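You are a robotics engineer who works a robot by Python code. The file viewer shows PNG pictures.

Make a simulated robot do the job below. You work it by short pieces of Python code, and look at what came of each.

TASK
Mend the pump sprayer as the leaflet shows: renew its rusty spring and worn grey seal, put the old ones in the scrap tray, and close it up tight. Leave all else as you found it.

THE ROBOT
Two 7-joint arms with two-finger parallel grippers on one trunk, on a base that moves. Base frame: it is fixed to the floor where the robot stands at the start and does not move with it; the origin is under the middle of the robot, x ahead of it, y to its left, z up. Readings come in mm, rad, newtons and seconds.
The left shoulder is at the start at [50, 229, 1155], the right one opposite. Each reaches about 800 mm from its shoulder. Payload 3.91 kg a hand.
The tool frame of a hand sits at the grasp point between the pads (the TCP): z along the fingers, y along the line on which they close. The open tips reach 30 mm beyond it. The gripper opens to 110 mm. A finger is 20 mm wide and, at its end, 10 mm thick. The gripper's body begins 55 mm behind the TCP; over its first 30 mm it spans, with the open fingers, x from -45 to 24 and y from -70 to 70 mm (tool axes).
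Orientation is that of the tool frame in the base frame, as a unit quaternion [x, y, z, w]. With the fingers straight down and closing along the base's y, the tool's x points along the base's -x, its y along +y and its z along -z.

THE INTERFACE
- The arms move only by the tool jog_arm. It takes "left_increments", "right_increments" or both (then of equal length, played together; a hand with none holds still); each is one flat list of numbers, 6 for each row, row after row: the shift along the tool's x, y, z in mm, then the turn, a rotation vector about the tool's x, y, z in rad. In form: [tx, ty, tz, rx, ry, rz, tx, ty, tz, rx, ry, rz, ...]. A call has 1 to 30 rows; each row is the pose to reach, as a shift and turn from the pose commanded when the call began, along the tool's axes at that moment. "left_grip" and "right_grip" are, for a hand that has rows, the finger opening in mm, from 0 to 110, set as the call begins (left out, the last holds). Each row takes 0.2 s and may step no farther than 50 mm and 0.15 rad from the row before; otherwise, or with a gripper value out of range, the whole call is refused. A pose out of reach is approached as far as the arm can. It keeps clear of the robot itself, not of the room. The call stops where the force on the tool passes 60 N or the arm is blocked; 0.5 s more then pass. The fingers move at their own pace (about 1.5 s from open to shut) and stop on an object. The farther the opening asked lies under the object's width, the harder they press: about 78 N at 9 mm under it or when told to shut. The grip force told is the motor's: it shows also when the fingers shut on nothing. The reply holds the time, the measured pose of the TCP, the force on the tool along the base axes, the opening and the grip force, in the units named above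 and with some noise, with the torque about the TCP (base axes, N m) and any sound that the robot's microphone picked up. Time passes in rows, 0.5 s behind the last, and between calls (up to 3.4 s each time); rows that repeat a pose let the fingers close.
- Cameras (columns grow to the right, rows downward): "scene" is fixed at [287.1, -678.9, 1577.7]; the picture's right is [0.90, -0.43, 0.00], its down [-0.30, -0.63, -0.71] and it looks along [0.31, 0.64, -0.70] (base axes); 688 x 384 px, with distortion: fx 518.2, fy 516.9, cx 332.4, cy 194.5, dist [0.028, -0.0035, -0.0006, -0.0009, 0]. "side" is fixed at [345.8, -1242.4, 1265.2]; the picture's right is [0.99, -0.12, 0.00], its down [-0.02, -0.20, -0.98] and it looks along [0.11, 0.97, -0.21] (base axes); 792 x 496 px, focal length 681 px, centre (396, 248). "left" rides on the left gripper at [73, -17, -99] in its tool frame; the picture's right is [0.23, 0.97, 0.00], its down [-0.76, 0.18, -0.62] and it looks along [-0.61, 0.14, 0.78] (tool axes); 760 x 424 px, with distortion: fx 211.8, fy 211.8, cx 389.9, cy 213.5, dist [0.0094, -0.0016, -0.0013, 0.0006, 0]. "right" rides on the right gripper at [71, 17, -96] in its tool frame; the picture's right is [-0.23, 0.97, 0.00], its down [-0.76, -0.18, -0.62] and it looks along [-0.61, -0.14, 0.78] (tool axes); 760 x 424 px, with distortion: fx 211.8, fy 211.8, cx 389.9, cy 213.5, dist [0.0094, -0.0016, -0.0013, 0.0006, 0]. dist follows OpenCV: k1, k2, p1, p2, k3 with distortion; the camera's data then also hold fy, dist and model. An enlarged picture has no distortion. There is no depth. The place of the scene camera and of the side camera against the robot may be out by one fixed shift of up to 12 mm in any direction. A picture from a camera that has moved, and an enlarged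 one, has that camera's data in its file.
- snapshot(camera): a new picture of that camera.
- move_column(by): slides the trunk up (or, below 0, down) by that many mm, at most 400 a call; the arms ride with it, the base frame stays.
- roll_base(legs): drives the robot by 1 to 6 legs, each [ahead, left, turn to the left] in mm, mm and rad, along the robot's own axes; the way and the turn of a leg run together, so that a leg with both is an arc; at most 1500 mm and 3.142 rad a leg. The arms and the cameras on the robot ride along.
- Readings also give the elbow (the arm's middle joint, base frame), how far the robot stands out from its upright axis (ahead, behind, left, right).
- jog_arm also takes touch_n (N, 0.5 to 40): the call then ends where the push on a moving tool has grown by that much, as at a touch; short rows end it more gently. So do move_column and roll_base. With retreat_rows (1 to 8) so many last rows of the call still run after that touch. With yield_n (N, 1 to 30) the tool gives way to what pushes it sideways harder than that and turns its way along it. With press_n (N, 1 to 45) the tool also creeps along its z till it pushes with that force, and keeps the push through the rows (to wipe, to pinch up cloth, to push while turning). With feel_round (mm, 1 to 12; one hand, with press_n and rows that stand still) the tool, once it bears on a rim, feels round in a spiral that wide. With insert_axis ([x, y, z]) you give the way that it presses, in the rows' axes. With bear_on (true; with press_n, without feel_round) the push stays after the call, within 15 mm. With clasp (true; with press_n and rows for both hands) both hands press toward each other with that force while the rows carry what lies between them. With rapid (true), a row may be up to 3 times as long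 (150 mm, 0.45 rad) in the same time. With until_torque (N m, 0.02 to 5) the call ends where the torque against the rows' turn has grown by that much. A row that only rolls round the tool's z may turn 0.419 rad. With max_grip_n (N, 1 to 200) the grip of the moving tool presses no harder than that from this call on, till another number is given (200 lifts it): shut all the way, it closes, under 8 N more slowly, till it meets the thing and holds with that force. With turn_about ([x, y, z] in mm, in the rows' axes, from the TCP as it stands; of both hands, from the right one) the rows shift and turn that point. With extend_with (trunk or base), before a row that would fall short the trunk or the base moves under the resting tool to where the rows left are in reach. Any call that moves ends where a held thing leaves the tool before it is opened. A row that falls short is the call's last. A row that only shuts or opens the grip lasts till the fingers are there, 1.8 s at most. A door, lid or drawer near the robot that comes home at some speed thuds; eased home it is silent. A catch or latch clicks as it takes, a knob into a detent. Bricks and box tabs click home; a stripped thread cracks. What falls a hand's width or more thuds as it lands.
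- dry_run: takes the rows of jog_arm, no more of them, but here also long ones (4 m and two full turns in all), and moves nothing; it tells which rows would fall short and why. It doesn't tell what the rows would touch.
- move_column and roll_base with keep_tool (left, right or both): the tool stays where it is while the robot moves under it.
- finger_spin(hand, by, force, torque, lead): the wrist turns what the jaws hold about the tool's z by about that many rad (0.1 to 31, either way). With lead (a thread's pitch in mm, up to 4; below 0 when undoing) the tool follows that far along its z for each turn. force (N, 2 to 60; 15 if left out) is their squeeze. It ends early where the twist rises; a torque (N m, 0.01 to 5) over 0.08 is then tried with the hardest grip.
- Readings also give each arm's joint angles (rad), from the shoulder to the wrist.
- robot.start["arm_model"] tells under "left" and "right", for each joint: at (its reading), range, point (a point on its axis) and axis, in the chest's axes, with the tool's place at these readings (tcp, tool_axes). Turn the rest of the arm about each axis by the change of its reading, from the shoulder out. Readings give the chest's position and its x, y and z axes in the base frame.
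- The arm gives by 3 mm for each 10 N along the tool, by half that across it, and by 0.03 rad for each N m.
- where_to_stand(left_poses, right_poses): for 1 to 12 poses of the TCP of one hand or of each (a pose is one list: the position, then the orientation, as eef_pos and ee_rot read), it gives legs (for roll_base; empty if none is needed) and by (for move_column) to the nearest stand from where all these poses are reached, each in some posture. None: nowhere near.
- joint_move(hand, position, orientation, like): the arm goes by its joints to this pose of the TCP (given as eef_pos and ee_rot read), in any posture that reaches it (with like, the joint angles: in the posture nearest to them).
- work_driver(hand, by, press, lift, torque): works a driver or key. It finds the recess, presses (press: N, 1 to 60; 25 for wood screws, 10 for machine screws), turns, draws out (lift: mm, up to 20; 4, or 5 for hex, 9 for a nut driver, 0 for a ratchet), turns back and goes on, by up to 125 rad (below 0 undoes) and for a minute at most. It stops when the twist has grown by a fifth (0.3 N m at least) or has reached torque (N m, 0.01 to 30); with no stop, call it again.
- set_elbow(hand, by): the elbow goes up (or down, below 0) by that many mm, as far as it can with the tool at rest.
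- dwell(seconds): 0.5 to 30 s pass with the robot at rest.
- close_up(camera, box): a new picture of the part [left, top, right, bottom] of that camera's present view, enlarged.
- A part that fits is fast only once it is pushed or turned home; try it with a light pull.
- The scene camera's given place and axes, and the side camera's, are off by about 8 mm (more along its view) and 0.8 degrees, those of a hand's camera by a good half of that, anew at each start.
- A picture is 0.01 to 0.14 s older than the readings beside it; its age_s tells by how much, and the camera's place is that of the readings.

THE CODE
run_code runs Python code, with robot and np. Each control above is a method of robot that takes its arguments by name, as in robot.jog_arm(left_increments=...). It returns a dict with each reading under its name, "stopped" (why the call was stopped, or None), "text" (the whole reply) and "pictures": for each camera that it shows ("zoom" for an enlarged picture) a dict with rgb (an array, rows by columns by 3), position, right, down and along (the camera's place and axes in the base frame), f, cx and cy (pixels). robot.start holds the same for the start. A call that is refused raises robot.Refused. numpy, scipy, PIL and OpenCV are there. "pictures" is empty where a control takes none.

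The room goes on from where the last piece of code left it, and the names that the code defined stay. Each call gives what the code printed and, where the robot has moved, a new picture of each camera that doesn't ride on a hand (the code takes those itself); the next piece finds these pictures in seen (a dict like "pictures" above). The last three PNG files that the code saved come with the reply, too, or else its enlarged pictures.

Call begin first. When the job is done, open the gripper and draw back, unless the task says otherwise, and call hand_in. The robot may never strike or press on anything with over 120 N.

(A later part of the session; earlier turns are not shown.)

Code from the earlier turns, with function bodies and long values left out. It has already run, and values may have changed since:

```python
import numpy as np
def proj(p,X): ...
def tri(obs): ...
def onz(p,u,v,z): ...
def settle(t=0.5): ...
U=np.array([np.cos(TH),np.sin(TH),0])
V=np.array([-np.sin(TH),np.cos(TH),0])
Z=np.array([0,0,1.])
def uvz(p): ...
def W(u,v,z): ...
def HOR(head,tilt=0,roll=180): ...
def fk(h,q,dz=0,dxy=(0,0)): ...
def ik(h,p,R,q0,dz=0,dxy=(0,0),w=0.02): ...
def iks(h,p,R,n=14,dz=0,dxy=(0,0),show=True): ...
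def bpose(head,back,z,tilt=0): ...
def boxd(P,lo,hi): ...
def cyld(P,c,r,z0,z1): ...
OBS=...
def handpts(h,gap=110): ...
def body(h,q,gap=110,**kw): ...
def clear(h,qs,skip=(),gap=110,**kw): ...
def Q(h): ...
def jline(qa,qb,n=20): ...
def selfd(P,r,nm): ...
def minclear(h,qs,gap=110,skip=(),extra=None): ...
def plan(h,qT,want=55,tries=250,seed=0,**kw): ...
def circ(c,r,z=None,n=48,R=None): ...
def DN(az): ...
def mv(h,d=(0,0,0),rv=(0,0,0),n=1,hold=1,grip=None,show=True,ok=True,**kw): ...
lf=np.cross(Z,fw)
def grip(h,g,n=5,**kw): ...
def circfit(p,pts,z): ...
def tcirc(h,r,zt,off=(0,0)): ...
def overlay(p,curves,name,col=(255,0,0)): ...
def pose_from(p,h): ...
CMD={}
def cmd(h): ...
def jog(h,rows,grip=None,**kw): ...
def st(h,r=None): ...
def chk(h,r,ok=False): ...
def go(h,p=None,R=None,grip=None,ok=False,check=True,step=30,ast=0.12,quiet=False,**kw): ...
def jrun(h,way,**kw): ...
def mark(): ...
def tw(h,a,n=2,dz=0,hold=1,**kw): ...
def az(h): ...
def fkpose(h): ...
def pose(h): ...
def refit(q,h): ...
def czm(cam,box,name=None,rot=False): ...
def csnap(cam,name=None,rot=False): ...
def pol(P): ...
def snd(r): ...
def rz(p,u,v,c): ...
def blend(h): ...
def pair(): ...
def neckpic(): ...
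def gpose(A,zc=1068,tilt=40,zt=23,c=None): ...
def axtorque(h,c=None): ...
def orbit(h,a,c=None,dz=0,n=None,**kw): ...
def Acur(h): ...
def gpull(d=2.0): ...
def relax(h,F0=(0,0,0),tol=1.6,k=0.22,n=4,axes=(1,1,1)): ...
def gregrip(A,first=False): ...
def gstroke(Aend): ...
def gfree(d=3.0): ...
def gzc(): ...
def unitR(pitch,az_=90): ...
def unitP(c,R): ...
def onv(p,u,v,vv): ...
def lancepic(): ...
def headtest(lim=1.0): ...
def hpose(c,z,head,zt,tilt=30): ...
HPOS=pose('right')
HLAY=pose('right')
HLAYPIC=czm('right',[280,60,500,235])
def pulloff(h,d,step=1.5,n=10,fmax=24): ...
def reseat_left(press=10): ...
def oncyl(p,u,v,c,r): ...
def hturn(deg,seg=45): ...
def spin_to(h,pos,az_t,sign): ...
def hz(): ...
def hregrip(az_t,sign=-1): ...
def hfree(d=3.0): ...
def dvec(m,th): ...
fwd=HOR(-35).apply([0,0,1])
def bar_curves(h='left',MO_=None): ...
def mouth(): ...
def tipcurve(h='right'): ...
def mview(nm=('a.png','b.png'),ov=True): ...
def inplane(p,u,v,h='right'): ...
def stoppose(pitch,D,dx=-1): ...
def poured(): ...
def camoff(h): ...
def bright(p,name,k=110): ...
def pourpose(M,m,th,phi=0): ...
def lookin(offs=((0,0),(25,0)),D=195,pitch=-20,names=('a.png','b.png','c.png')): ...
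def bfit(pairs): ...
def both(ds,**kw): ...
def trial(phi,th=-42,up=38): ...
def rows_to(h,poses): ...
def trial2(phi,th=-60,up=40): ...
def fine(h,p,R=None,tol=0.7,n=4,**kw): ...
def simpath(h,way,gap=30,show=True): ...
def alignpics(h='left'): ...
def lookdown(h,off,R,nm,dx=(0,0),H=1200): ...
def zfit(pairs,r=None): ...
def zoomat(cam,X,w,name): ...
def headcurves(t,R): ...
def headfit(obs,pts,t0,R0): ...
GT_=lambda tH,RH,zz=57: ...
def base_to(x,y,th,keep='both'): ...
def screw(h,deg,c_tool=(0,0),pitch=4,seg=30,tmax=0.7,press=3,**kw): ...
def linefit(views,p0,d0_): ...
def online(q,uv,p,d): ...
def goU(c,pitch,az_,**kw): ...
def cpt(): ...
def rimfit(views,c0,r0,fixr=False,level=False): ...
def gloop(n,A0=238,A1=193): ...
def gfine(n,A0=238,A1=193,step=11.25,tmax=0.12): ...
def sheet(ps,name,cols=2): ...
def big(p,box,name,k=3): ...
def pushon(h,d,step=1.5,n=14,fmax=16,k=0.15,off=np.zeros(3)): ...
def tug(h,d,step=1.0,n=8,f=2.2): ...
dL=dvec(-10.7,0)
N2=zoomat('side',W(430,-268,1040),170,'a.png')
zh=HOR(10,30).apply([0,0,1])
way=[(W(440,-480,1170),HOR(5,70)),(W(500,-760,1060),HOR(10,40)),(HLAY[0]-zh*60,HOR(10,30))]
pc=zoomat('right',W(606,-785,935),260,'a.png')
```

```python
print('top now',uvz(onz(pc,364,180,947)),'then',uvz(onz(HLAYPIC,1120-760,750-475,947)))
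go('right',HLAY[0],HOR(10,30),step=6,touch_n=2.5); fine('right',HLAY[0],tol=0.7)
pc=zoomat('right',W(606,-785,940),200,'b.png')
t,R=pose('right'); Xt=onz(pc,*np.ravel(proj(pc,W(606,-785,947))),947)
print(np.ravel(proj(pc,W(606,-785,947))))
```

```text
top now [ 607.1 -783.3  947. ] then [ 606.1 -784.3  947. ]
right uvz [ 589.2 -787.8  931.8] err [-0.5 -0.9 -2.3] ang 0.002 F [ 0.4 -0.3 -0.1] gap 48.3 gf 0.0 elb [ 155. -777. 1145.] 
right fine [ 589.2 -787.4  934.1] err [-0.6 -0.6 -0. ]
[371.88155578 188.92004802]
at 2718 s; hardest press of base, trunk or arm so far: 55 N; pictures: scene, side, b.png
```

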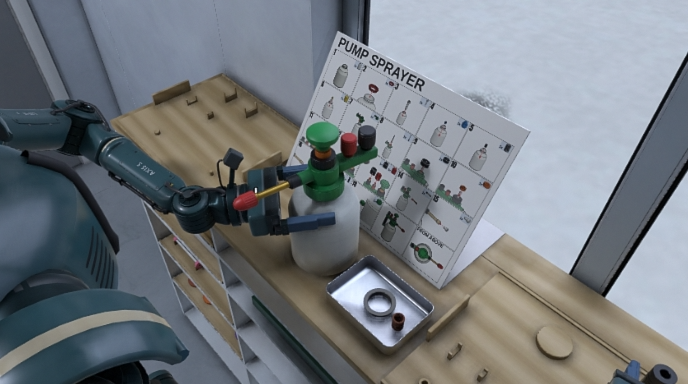

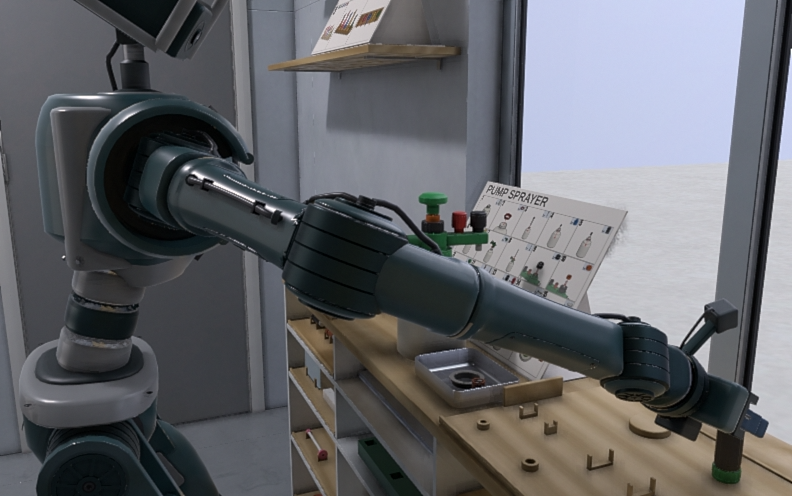

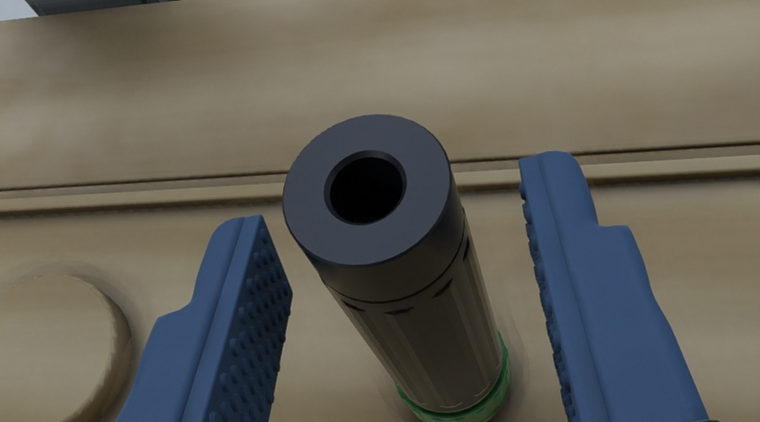

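```python
grip('right',18,n=7); st('right',settle())
pc=zoomat('right',W(606,-785,940),200,'c.png'); HG=pose('right')
CMD.pop('right',None); mv('right',Z*60,n=4); settle(); st('right')
for p,R in [(W(540,-660,1030),HOR(30,30)),(W(520,-560,1020),HOR(52,30)),(W(530,-400,1002),HOR(76,30))]: go('right',p,R)
print(Q('right'))
pc2=csnap('right','a.png'); ps=zoomat('side',W(545,-330,990),170,'b.png')
```

```text
right uvz [ 589.5 -787.2  934.7] F [-0.  -0.1  0.7] T [0.03 0.   0.02] gap 26.4 gf 63.3 
right uvz [ 589.5 -787.2  934.7] F [-0.4  0.3  1. ] T [-0.01 -0.03  0.01] gap 26.4 gf 62.5 
right uvz [ 589.  -787.8  994.6] F [0.2 0.4 0. ] T [-0.    0.03 -0.03] gap 26.4 gf 62.9 
right uvz [ 589.1 -787.6  994.4] F [ 0.   0.1 -0.7] T [-0.03  0.03 -0.02] gap 26.4 gf 62.9 
right uvz [ 539.1 -661.5 1027.6] err [-0.9 -1.5 -2.4] ang 0.003 F [ 0.1  0.1 -0.4] gap 26.4 gf 63.0 elb [ 107. -795. 1180.] 
right uvz [ 519.3 -559.2 1022.4] err [-0.7  0.8  2.4] ang 0.005 F [ 0.4 -0.2 -0.2] gap 26.4 gf 62.5 elb [ 142. -781. 1177.] 
right uvz [ 532.4 -399.7 1002. ] err [2.4 0.3 0. ] ang 0.004 F [-0.1 -0.  -0.4] gap 26.4 gf 63.2 elb [ 252. -725. 1157.] 
[ 1.433  0.937 -1.651  1.587 -0.689  0.7   -1.208]
at 2728 s; hardest press of base, trunk or arm so far: 55 N; pictures: scene, side, c.png, a.png, b.png
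```

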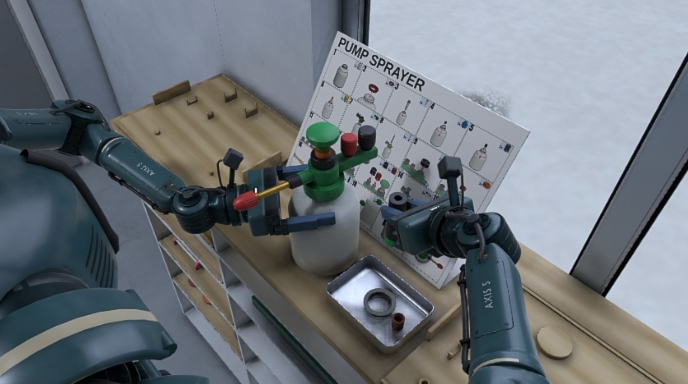

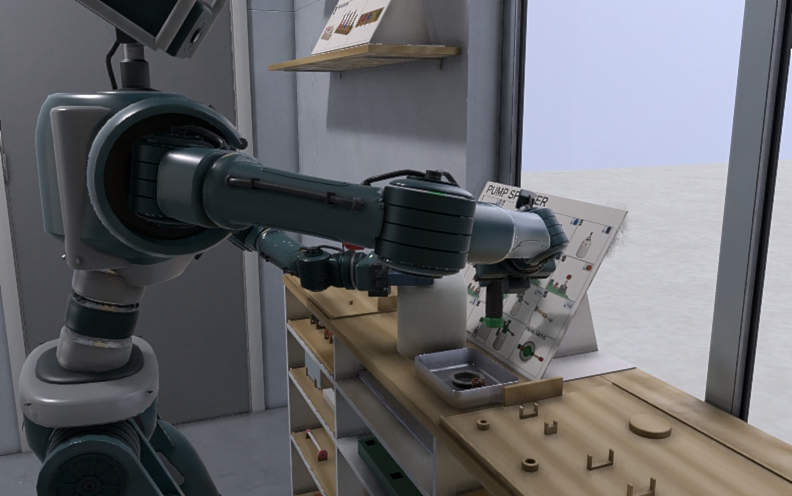

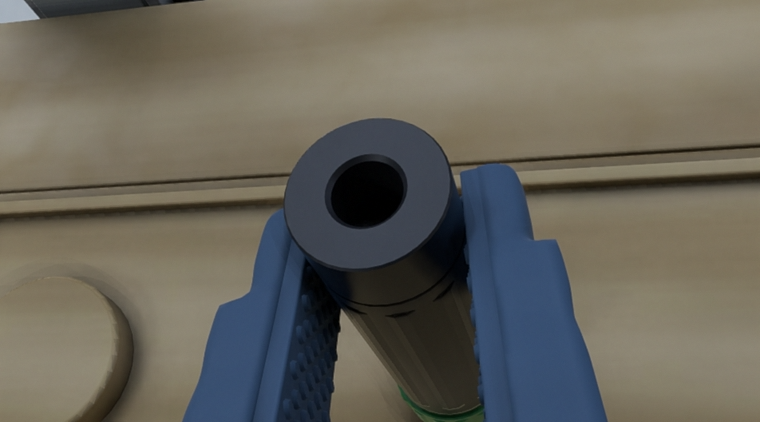

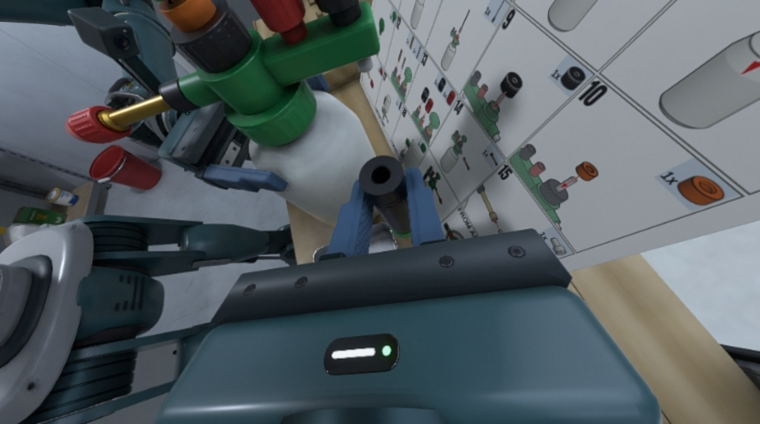

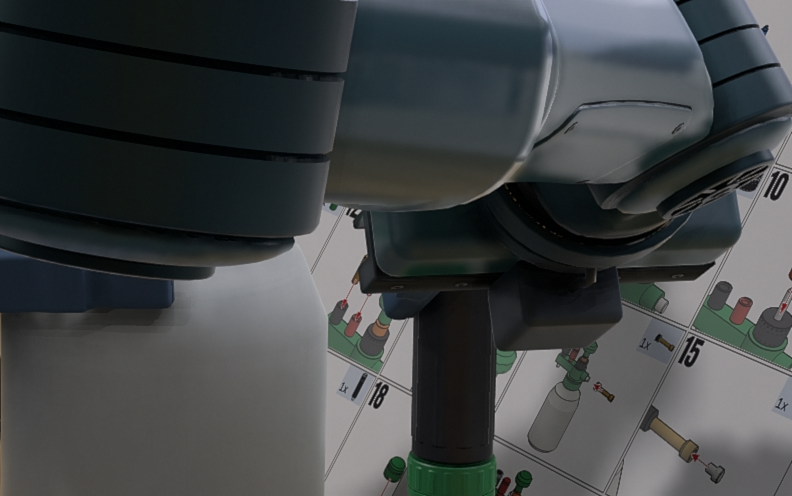

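```python
HT_=HG[1].inv().apply(onz(pc,367,191,947)-HG[0]); print('top in tool',HT_)
Xp=W(556,-292.5,1024)
K1=zoomat('scene',Xp,60,'a.png'); K2=zoomat('left',Xp,120,'b.png')
overlay(N2,[circ(W(556,-292.5,1020),6),circ(W(556,-292.5,1030),6),circ(W(556,-292.5,1059),14)],'c.png')
```

```text
top in tool [19.25681477 -0.40297607  8.64667034]
at 2728 s; hardest press of base, trunk or arm so far: 55 N; pictures: a.png, b.png, c.png
```

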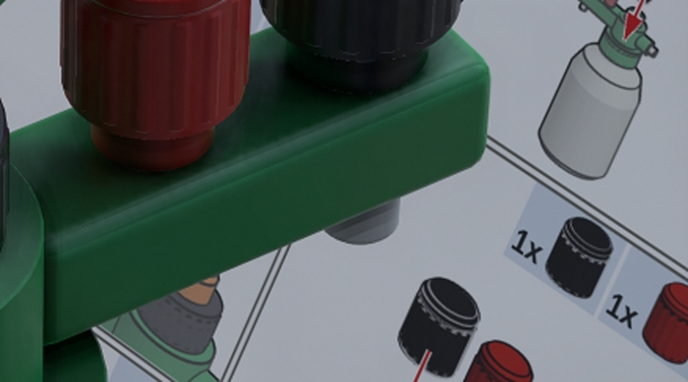

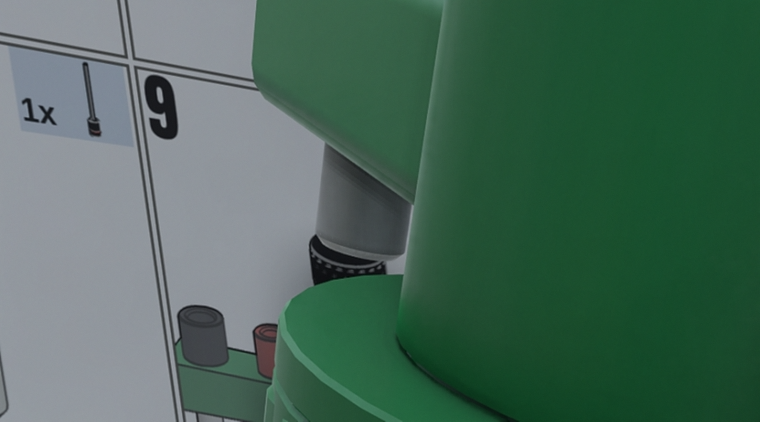

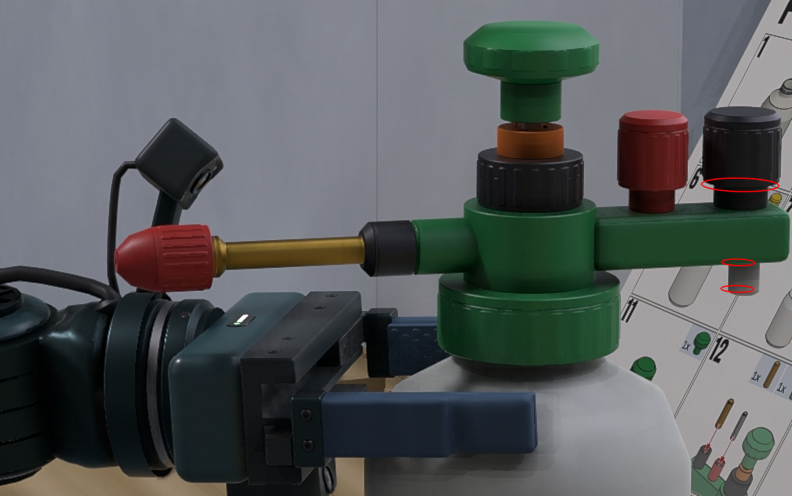

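```python
for o in ([(K2,360,248),(N2,744,291)],[(K1,363,219),(N2,744,291)],[(K2,360,248),(K1,363,219),(N2,744,291)]): x=tri(o); print(uvz(x[0]),x[1])
RH=HOR(76,30); XH=W(558.2,-292.9,1013.5)
def hp(X): return X-RH.apply(HT_)
go('right',hp(XH+U*4-V*45-Z*2),RH,step=15); go('right',hp(XH+U*1.5-Z*2),RH,step=6,touch_n=2.5); fine('right',hp(XH),tol=0.6); st('right')
K1=zoomat('scene',W(558,-293,1005),80,'a.png'); K2=zoomat('left',Xp,120,'b.png'); K3=zoomat('right',W(558,-293,1020),200,'c.png')
```

```text
[ 559.3 -291.9 1018.6] [0.0, 0.0]
[ 558.1 -294.3 1019.3] [0.2, 0.2]
[ 559.4 -292.5 1018.4] [0.5, 0.8, 0.5]
right uvz [ 559.7 -354.4  998. ] err [ 1.2  0.2 -1.1] ang 0.004 F [ 0.1  0.2 -0.3] gap 26.4 gf 62.9 elb [ 284. -692. 1149.] 
right uvz [ 557.3 -308.3 1000.2] err [1.4 1.3 1. ] ang 0.005 F [-0.1  0.2 -0.1] gap 26.4 gf 62.6 elb [ 302. -670. 1154.] 
right fine [ 555.7 -309.2 1001.3] err [1.2 0.4 0.1]
right uvz [ 555.7 -309.2 1001.3] F [-0.1 -0.2 -0.4] T [-0.03  0.02  0.  ] gap 26.4 gf 62.9
at 2737 s; hardest press of base, trunk or arm so far: 55 N; pictures: scene, side, a.png, b.png, c.png
```

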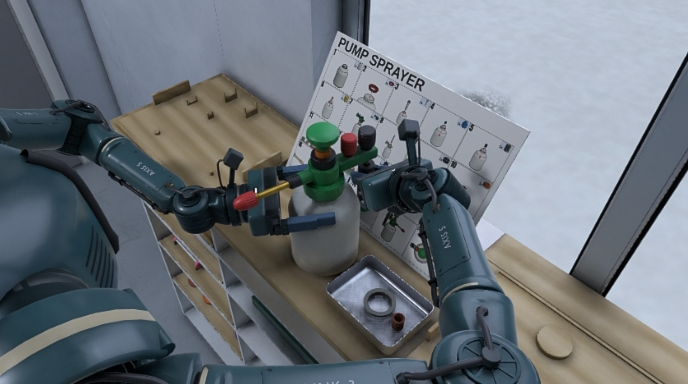

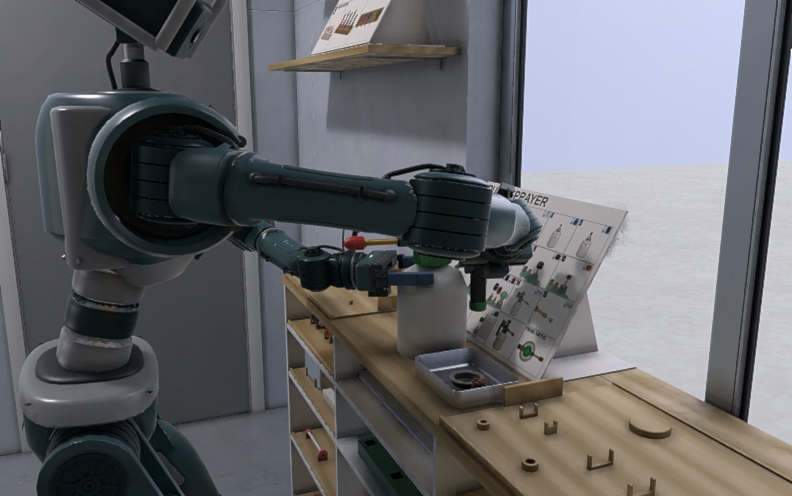

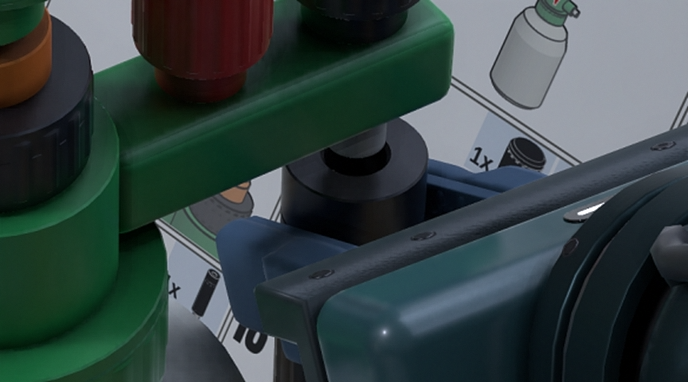

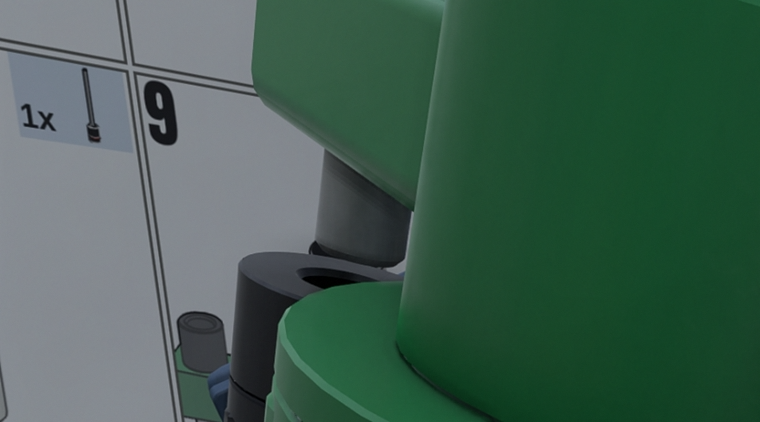

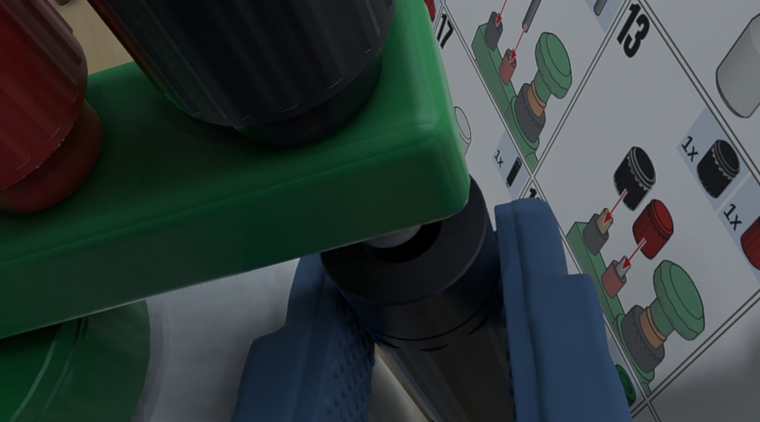

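```python
tgt=pose('right')[0]-U*0.85-V*1.0+Z*2.5
fine('right',tgt,tol=0.5,n=5); st('right')
K2=zoomat('left',Xp,120,'b.png')
CMD.pop('right',None)
res=pushon('right',Z,n=13,fmax=6,off=(tgt-pose('right')[0])*[1,1,0]); print(res); st('left')
K1=zoomat('scene',W(558,-293,1005),80,'a.png'); K2=zoomat('left',Xp,120,'c.png')
```

```text
right fine [ 555.1 -310.1 1003.3] err [ 0.3  0.1 -0.5]
right uvz [ 555.1 -310.1 1003.3] F [ 0.3  0.1 -0.2] T [-0.03 -0.    0.01] gap 26.4 gf 62.8 
right uvz [ 555.1 -310.3 1005.2] F [-0.4  0.2 -0.9] T [-0.02  0.01  0.02] gap 26.4 gf 62.8 
right uvz [ 554.8 -310.  1005. ] F [-1.5  1.  -3.2] T [-0.09  0.02  0.05] gap 26.4 gf 62.7 
right uvz [ 554.6 -310.6 1006.6] F [-2.5  1.5 -6.6] T [-0.14 -0.05  0.08] gap 26.4 gf 63.2 
force
left uvz [ 462.8 -265.9  988.6] F [ 0.3 -0.5 10.7] T [-0.   -0.11 -0.1 ] gap 101.5 gf 72.8
at 2742 s; hardest press of base, trunk or arm so far: 55 N; pictures: scene, side, b.png, a.png, c.png
```

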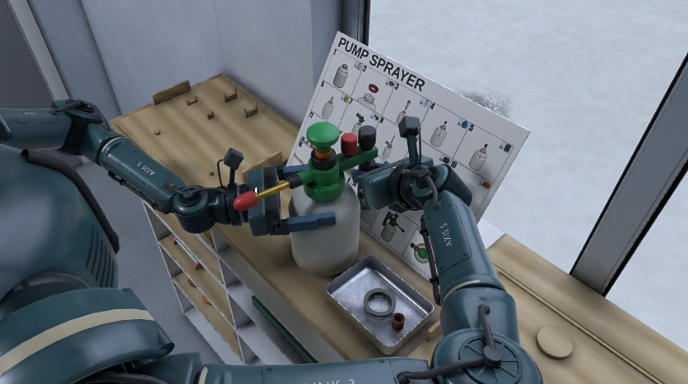

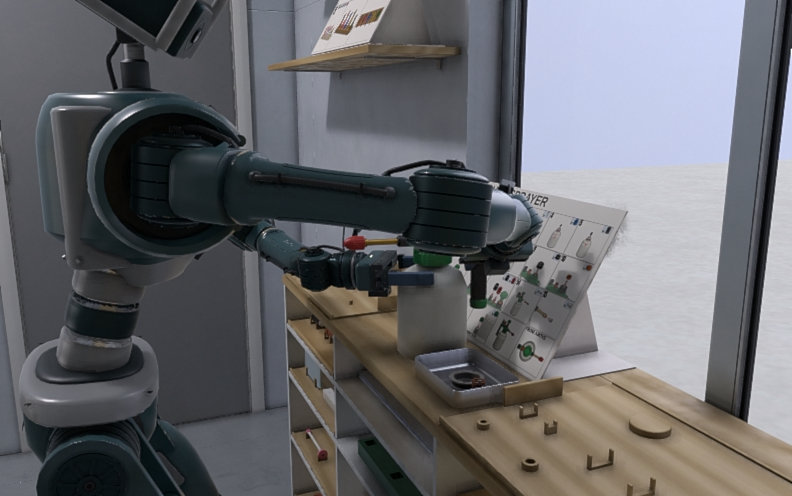

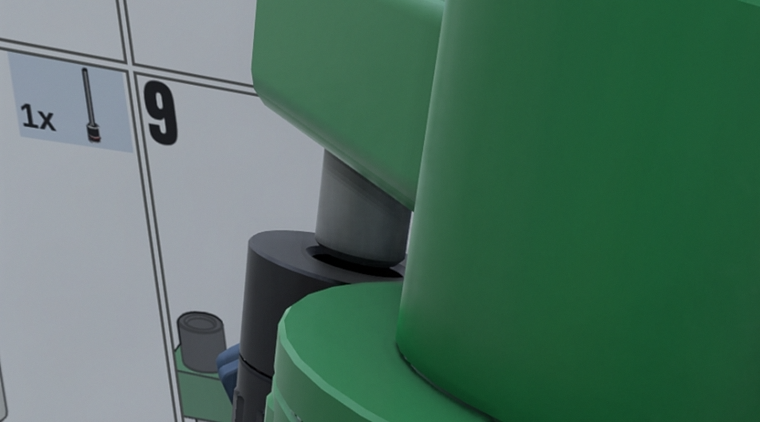

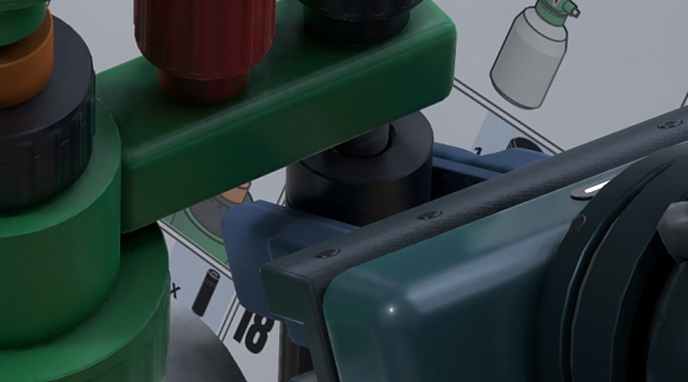

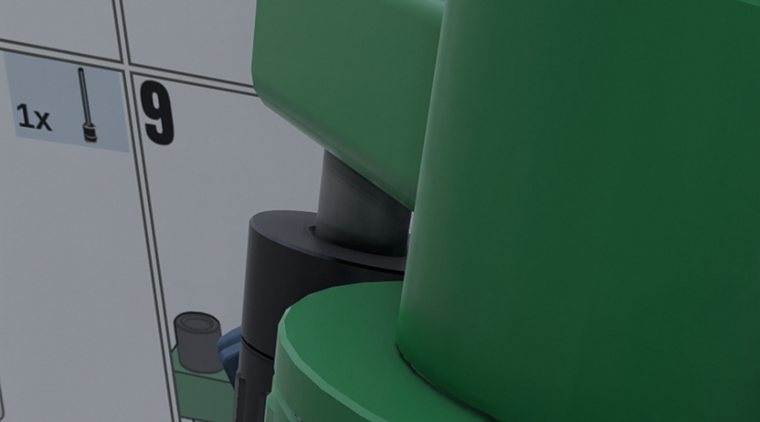

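```python
t,R=cmd('right'); jog('right',[[*R.inv().apply(-Z*1.5-U*0.8+V*0.6),0,0,0]]*2); settle(); st('right')
res=pushon('right',Z,step=1.2,n=14,fmax=6,k=0.25); print(res); st('left')
K1=zoomat('scene',W(558,-293,1005),80,'a.png'); K2=zoomat('left',Xp,120,'c.png')
```

```text
right uvz [ 555.  -310.4 1006.3] F [-3.   0.5 -3.2] T [-0.04 -0.03  0.06] gap 26.4 gf 62.7 
right uvz [ 555.2 -310.4 1008.4] F [-2.7  0.8 -3.6] T [-0.02 -0.05  0.05] gap 26.4 gf 62.8 
right uvz [ 554.7 -310.1 1009.4] F [-2.4  1.5 -1. ] T [-0.04 -0.03  0.05] gap 26.4 gf 62.6 
right uvz [ 553.2 -310.3 1011.5] F [1.7 1.5 0.4] T [-0.02 -0.03 -0.01] gap 26.4 gf 63.0 
right uvz [ 553.4 -310.5 1012.1] F [ 2.   0.5 -0.9] T [-0.03  0.03 -0.04] gap 26.4 gf 62.6 
right uvz [ 554.2 -309.5 1014.1] F [ 0.8 -0.5 -0.4] T [ 0.01 -0.01 -0.01] gap 26.4 gf 62.7 
right uvz [ 553.5 -308.5 1015.1] F [ 0.2 -1.  -1. ] T [0.02 0.   0.  ] gap 26.4 gf 63.0 
right uvz [ 553.6 -309.  1015.2] F [ 0.9 -0.8 -0.8] T [ 0.   -0.03 -0.01] gap 26.4 gf 62.8 
right uvz [ 553.5 -309.1 1015.3] F [ 1.7 -0.3 -0.8] T [-0.01  0.03 -0.05] gap 26.4 gf 62.9 
  >> heard snap
right uvz [ 554.9 -308.5 1017.2] F [-1.1 -0.5 -2.3] T [0.03 0.02 0.  ] gap 26.4 gf 62.4 
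click
left uvz [ 462.6 -266.6  989.3] F [ 0.6 -0.3 10.4] T [-0.08 -0.06  0.05] gap 101.5 gf 72.9
at 2752 s; hardest press of base, trunk or arm so far: 55 N; pictures: scene, side, a.png, c.png
```

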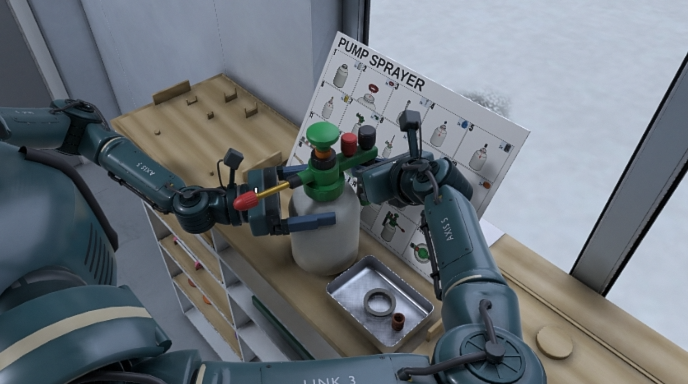

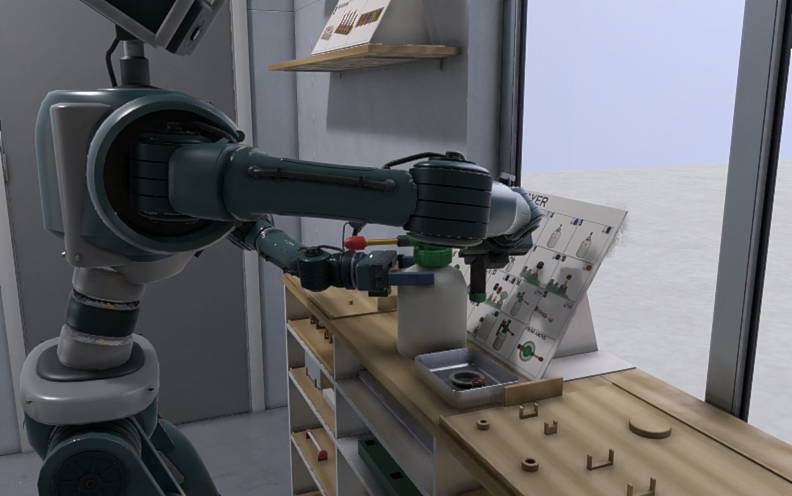

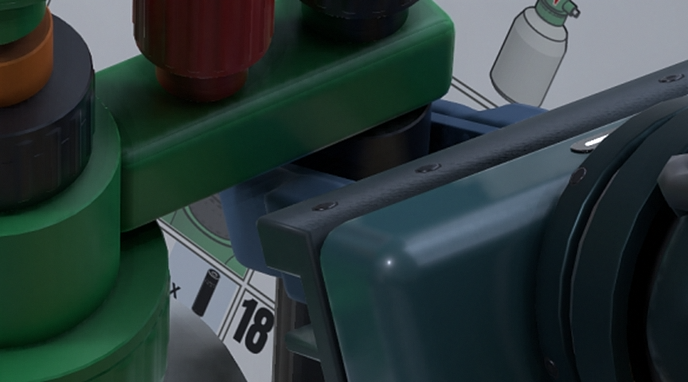

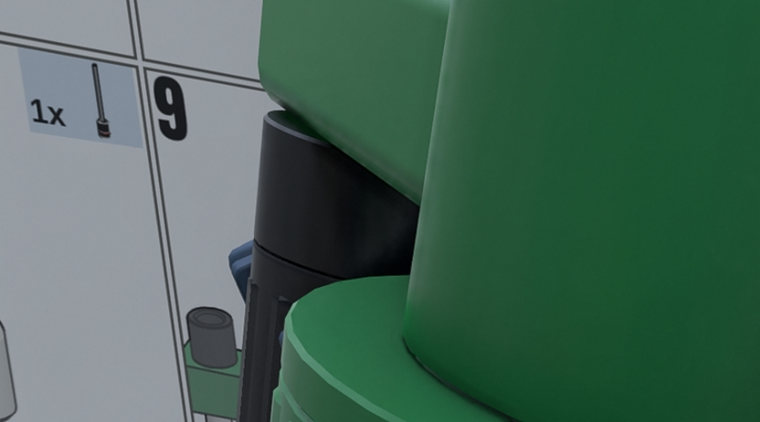

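```python
print(pushon('right',Z,step=1.0,n=3,fmax=5)); 
t,R=cmd('right'); jog('right',[[*R.inv().apply(-Z*0.8),0,0,0]]*2); settle(); st('right')
grip('right',33,n=4); settle(1.0); K2=zoomat('left',Xp,120,'c.png'); grip('right',42,n=3); CMD.pop('right',None)
hd=dvec(76,0)
mv('right',-hd*45-Z*3,n=5,touch_n=4); mv('right',-hd*55+Z*30,n=3); settle(); st('left')
K1=zoomat('scene',W(520,-285,990),200,'a.png'); K3=zoomat('right',W(520,-285,1010),420,'b.png')
```

```text
right uvz [ 554.8 -308.4 1017.4] F [ 0.2 -0.7 -5.2] T [0.02 0.02 0.04] gap 26.4 gf 63.1 
force
right uvz [ 554.7 -308.4 1017.4] F [ 1.  -0.4 -5.5] T [ 0.06 -0.04 -0.01] gap 26.4 gf 63.2 
right uvz [ 553.7 -308.2 1017.8] F [ 0.2 -0.3 -0.6] T [-0.   -0.01 -0.03] gap 33.5 gf 0.0 
right uvz [ 553.9 -307.9 1017.8] F [ 0.2 -0.3 -0.2] T [ 0.   -0.02 -0.03] gap 42.5 gf 0.0 
right uvz [ 543.4 -352.4 1015.7] F [-0.6  0.6 -0.4] T [-0.02  0.01  0.01] gap 42.5 gf 0.2 
right uvz [ 528.5 -405.3 1044.1] F [-0.1 -0.1  0.5] T [-0.    0.02  0.02] gap 42.5 gf 0.0 
left uvz [ 462.6 -266.5  989.3] F [-0.  -0.3 10.6] T [-0.06 -0.03 -0.01] gap 101.5 gf 72.9
at 2762 s; hardest press of base, trunk or arm so far: 55 N; pictures: scene, side, c.png, a.png, b.png
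```

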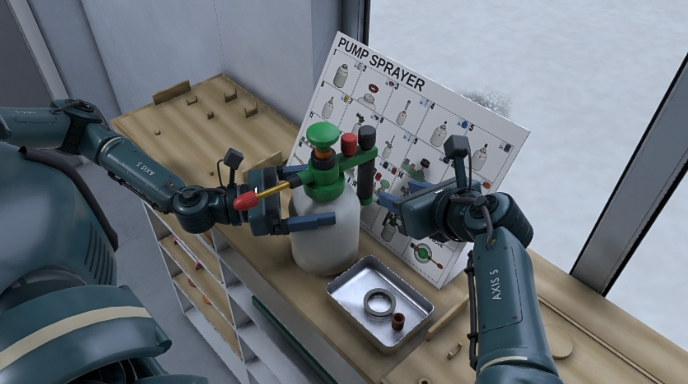

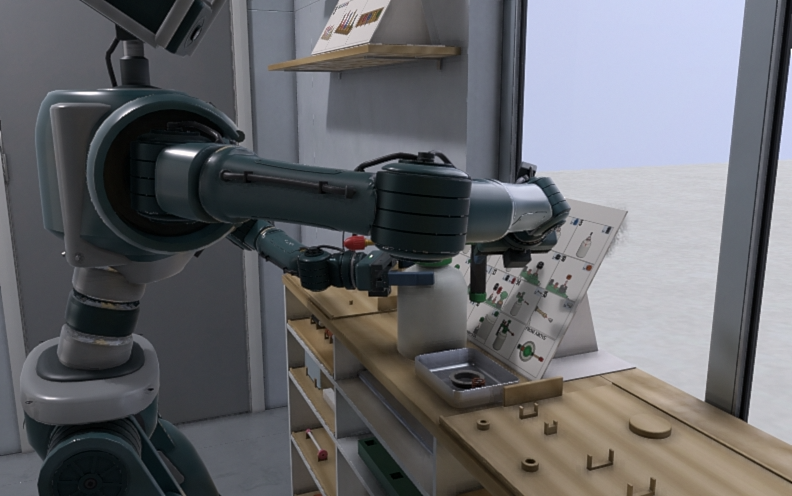

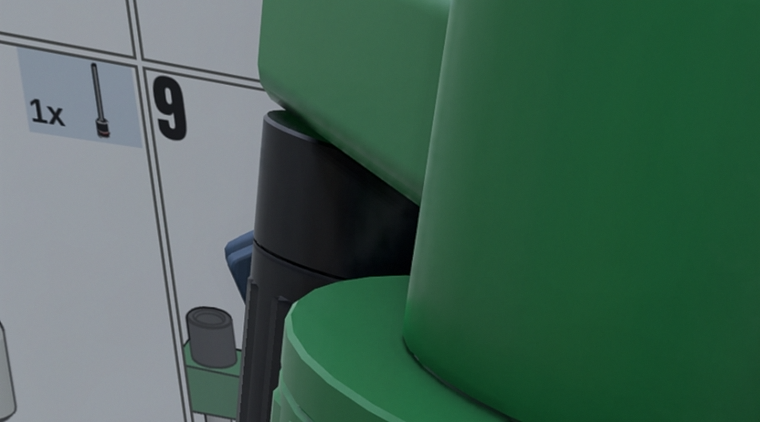

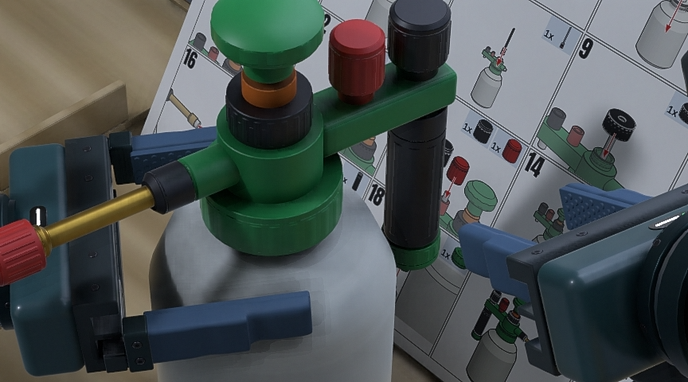

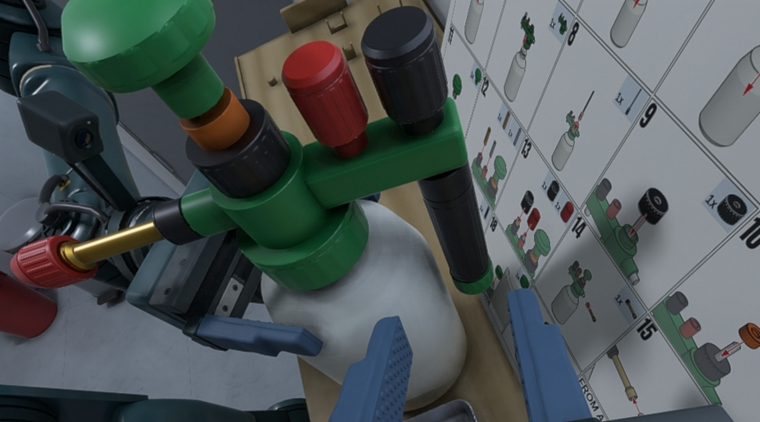

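```python
print(uvz(fwd),uvz(lf))
CMD.pop('left',None); mv('left',Z*4,n=2,grip=110,hold=5); st('left',settle())
pl=csnap('left','a.png'); K1=zoomat('scene',W(440,-270,1000),200,'b.png')
```

```text
[ 0.8 -0.6 -0. ] [ 0.6  0.8 -0. ]
left uvz [ 462.3 -266.1  988.7] F [-0.1 -0.1 -0. ] T [-0.01  0.    0.03] gap 110.1 gf 0.1 
left uvz [ 462.3 -266.1  988.6] F [ 0.3 -0.3 -0.2] T [0.02 0.01 0.01] gap 110.1 gf 0.1
at 2764 s; hardest press of base, trunk or arm so far: 55 N; pictures: scene, side, a.png, b.png
```

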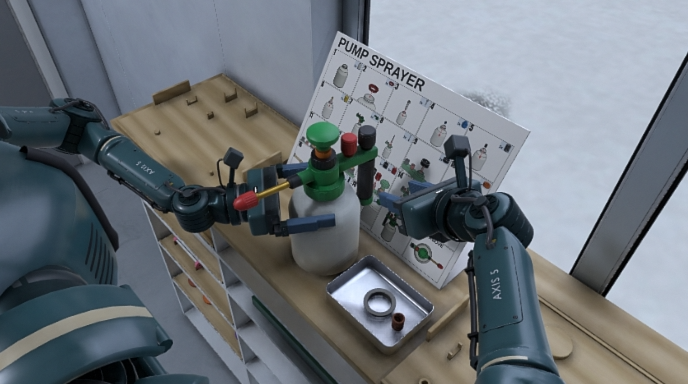

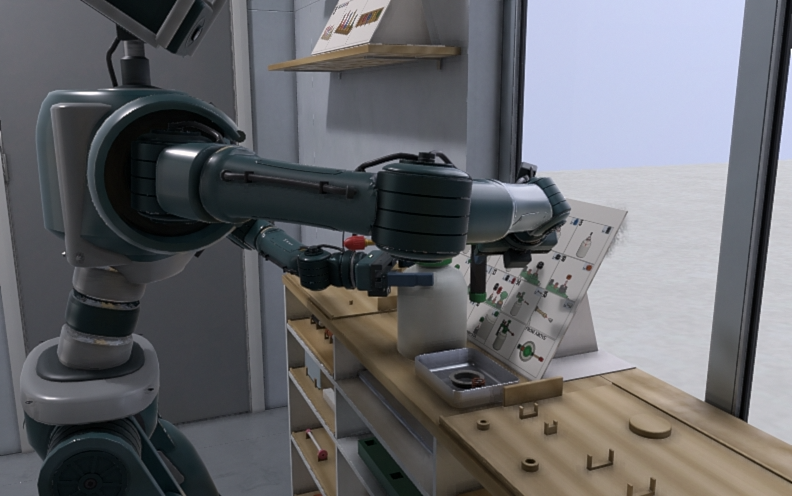

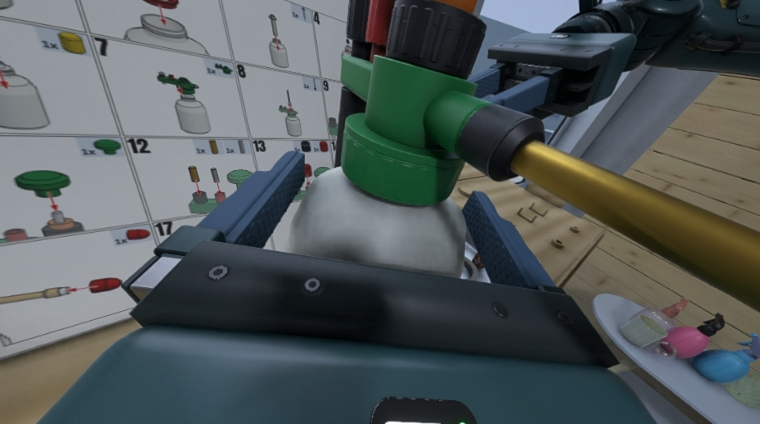

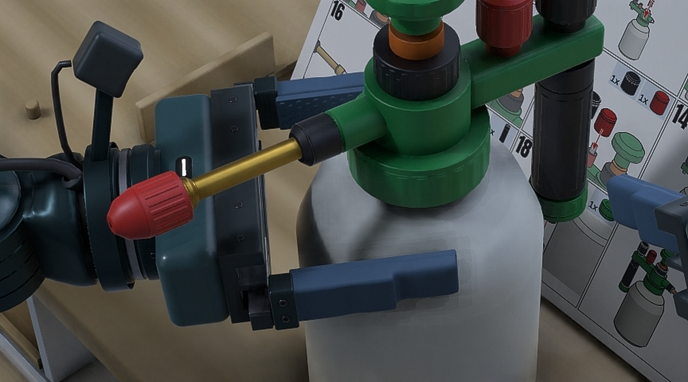

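```python
t,R=pose('left'); way=[(t-fwd*85+Z*2,R),(t-fwd*130+lf*60+Z*10,R),(W(330,-20,1080),HOR(-35,10))]
simpath('left',way)
CMD.pop('left',None); r=mv('left',-fwd*45+Z*2,n=8,touch_n=2.0); st('left',settle())
if not r['stopped']:
    r=mv('left',-fwd*45,n=4,touch_n=2.5); st('left',settle())
K1=zoomat('scene',W(440,-270,1000),260,'b.png')
```

```text
[ 0.73  0.83 -1.56  2.28 -0.97 -0.86 -1.42] 0.0 elb [ 195.  188. 1022.] {'bottle': (-12, 'hand'), 'neck': (-9, 'hand')}
[ 0.71  1.13 -1.53  2.35 -1.14 -0.74 -1.16] 0.0 elb [ 147.  242. 1074.] {'bottle': (29, 'hand'), 'neck': (62, 'hand')}
[ 1.01  1.89 -1.55  2.51 -1.93 -0.3   0.04] 20.0 elb [ -20.  270. 1231.] {}
left uvz [ 426.  -240.   989.9] F [-0.5 -0.9  0.3] T [-0.02  0.01 -0.01] gap 110.1 gf 0.0 
left uvz [ 426.2 -239.9  989.9] F [-0.3  0.2  0.1] T [0.01 0.01 0.  ] gap 110.1 gf 0.0 
left uvz [ 387.6 -212.2  990.3] F [-0.3 -0.6 -1.3] T [-0.02 -0.   -0.01] gap 110.1 gf 0.0 
left uvz [ 387.8 -212.4  990.2] F [-0.4 -0.4 -0.2] T [ 0.01 -0.02 -0.03] gap 110.1 gf 0.1
at 2770 s; hardest press of base, trunk or arm so far: 55 N; pictures: scene, side, b.png
```

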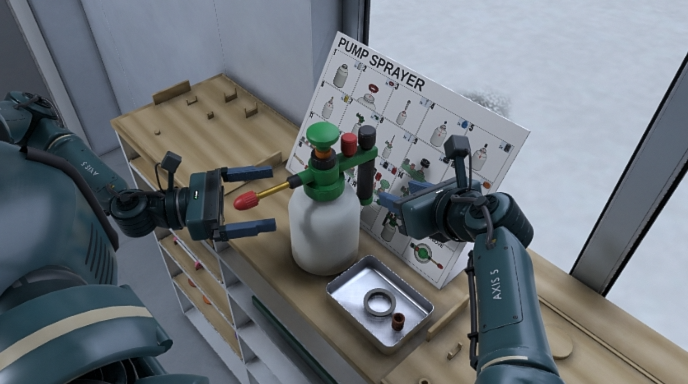

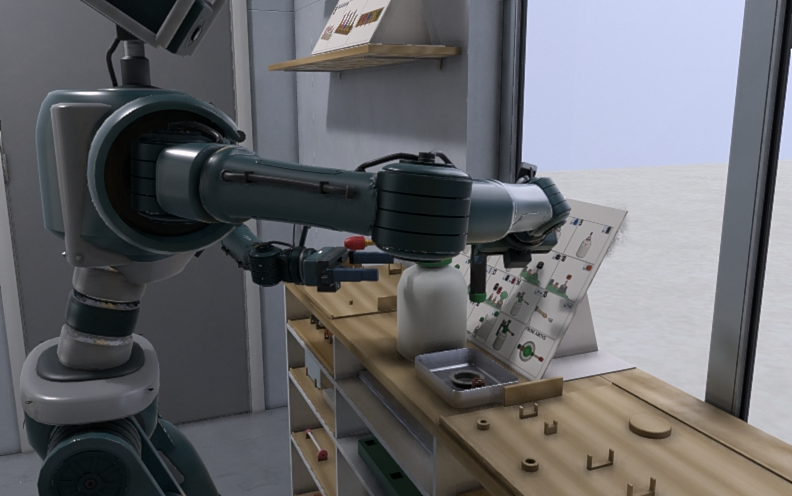

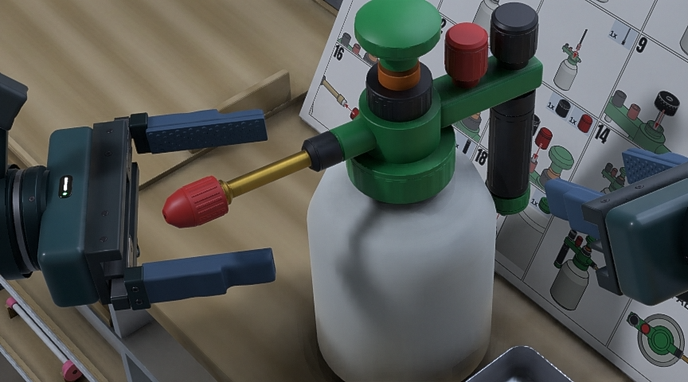

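```python
go('left',W(392,-130,992),HOR(-35),step=15,touch_n=3); go('left',W(400,-30,1000),HOR(-30,5))
print(Q('left'))
C0=W(477,-277.3,1046); C1=W(466,-278,1046)
def spose(c,head,back=0,tilt=42):
    R=HOR(head,tilt); return c-(20+back)*R.apply([0,0,1]),R
for h0 in (-5,8):
    print('h0',h0)
    way=[(W(490,-450,1130),HOR(60,35)),(W(400,-400,1160),HOR(30,42)),spose(C0,h0,90),spose(C0,h0)]+[spose(C0+(C1-C0)*k/4,h0+101.5*k/4) for k in range(1,5)]+[spose(C1,h0+101.5,90)]
    simpath('right',way)
```

```text
left uvz [ 389.7 -130.5  992.4] err [-2.3 -0.5  0.4] ang 0.003 F [-0.1  0.  -0.4] gap 110.1 gf 0.1 elb [ 136.  246. 1085.] 
left uvz [ 400.1  -30.5 1001.3] err [ 0.1 -0.5  1.3] ang 0.003 F [-0.7  0.2  0.2] gap 110.1 gf 0.0 elb [  79.  277. 1157.] 
[ 0.696  1.491 -1.435  2.354 -1.192 -0.578 -0.859]
h0 -5
[ 1.83  1.21 -1.72  1.94 -1.06  0.73 -0.48] 0.0 elb [ 176. -771. 1220.] {}
[ 2.08  1.11 -1.69  2.44 -1.82  1.07  0.96] 0.0 elb [ 188. -757. 1264.] {}
[ 2.03  0.24 -1.72  2.2  -1.98  1.66  2.05] 0.0 elb [ 327. -540. 1324.] {'neck': (73, 'hand')}
[ 1.9   0.26 -1.89  2.05 -2.19  1.5   1.97] 0.0 elb [ 341. -547. 1284.] {'bottle': (14, 'hand'), 'neck': (13, 'hand')}
[ 1.93  0.49 -1.94  2.18 -2.32  1.11  1.62] 0.0 elb [ 319. -617. 1282.] {'bottle': (14, 'hand'), 'neck': (13, 'hand')}
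[ 1.99  0.66 -2.06  2.15 -2.17  0.62  1.09] 0.0 elb [ 289. -663. 1287.] {'bottle': (14, 'hand'), 'neck': (13, 'hand')}
[ 1.85  0.76 -1.92  1.96 -1.32  0.52 -0.16] 0.0 elb [ 283. -686. 1249.] {'bottle': (14, 'hand'), 'neck': (13, 'hand')}
[ 1.62  0.7  -1.64  1.69 -0.9   0.93 -0.93] 0.0 elb [ 301. -672. 1200.] {'bottle': (14, 'hand'), 'neck': (13, 'hand')}
[ 1.7   0.84 -1.57  1.65 -0.8   1.13 -0.99] 0.0 elb [ 272. -704. 1219.] {'bottle': (34, 'hand'), 'neck': (33, 'hand')}
h0 8
[ 1.83  1.21 -1.72  1.94 -1.06  0.73 -0.48] 0.0 elb [ 176. -771. 1220.] {}
[ 2.08  1.11 -1.69  2.44 -1.82  1.07  0.96] 0.0 elb [ 188. -757. 1264.] {}
[ 2.01  0.42 -1.72  2.33 -2.08  1.51  1.84] 0.0 elb [ 316. -596. 1312.] {'neck': (73, 'hand')}
[ 1.87  0.39 -1.87  2.13 -2.29  1.35  1.77] 0.0 elb [ 334. -588. 1270.] {'bottle': (14, 'hand'), 'neck': (13, 'hand')}
[ 1.89  0.62 -1.93  2.18 -2.29  0.91  1.34] 0.0 elb [ 305. -650. 1267.] {'bottle': (14, 'hand'), 'neck': (13, 'hand')}
[ 1.96  0.72 -2.04  2.06 -1.79  0.46  0.5 ] 0.0 elb [ 282. -677. 1276.] {'bottle': (14, 'hand'), 'neck': (13, 'hand')}
[ 1.66  0.76 -1.7   1.82 -1.08  0.74 -0.61] 0.0 elb [ 290. -685. 1210.] {'bottle': (14, 'hand'), 'neck': (13, 'hand')}
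[ 1.55  0.61 -1.55  1.51 -0.84  1.17 -1.17] 0.0 elb [ 317. -649. 1185.] {'bottle': (14, 'hand'), 'neck': (13, 'hand')}
[ 1.64  0.69 -1.5   1.4  -0.76  1.38 -1.22] 0.0 elb [ 303. -669. 1209.] {'bottle': (34, 'hand'), 'neck': (33, 'hand')}
at 2776 s; hardest press of base, trunk or arm so far: 55 N; pictures: scene, side
```

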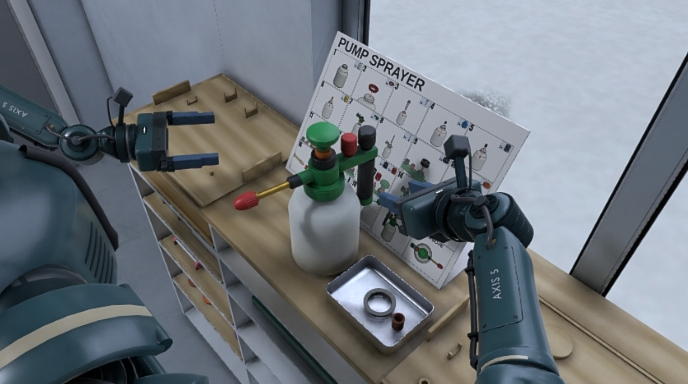

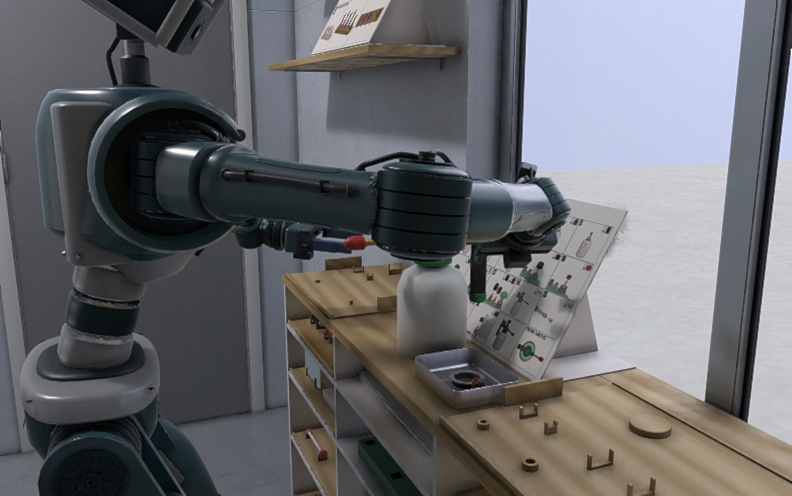

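```python
h0=3
for p,R in [(W(490,-450,1130),HOR(60,35)),(W(400,-400,1160),HOR(30,42)),spose(C0,h0,90)]: go('right',p,R,grip=66)
go('right',*spose(C0,h0,35),step=10,touch_n=2.5)
pc=zoomat('right',W(477,-277,1050),330,'a.png'); ps=zoomat('side',W(450,-275,1060),170,'b.png')
```

```text
right uvz [ 491.  -451.1 1129.5] err [ 1.  -1.1 -0.5] ang 0.004 F [-0.1  0.5 -0.2] gap 66.2 gf 0.0 elb [ 175. -772. 1222.] 
right uvz [ 400.3 -401.5 1158.7] err [ 0.3 -1.5 -1.3] ang 0.004 F [ 0.1 -0.1  0.4] gap 66.2 gf 0.0 elb [ 179. -753. 1278.] 
right uvz [ 395.4 -281.1 1120.8] err [0.1 0.5 1.2] ang 0.006 F [-0.   0.3  0.2] gap 66.2 gf 0.1 elb [ 309. -568. 1346.] 
right uvz [ 435.  -279.9 1083. ] err [-1.2 -0.4  0.2] ang 0.005 F [-0.2 -0.3 -0.1] gap 66.2 gf 0.1 elb [ 321. -568. 1321.]
at 2785 s; hardest press of base, trunk or arm so far: 55 N; pictures: scene, side, a.png, b.png
```

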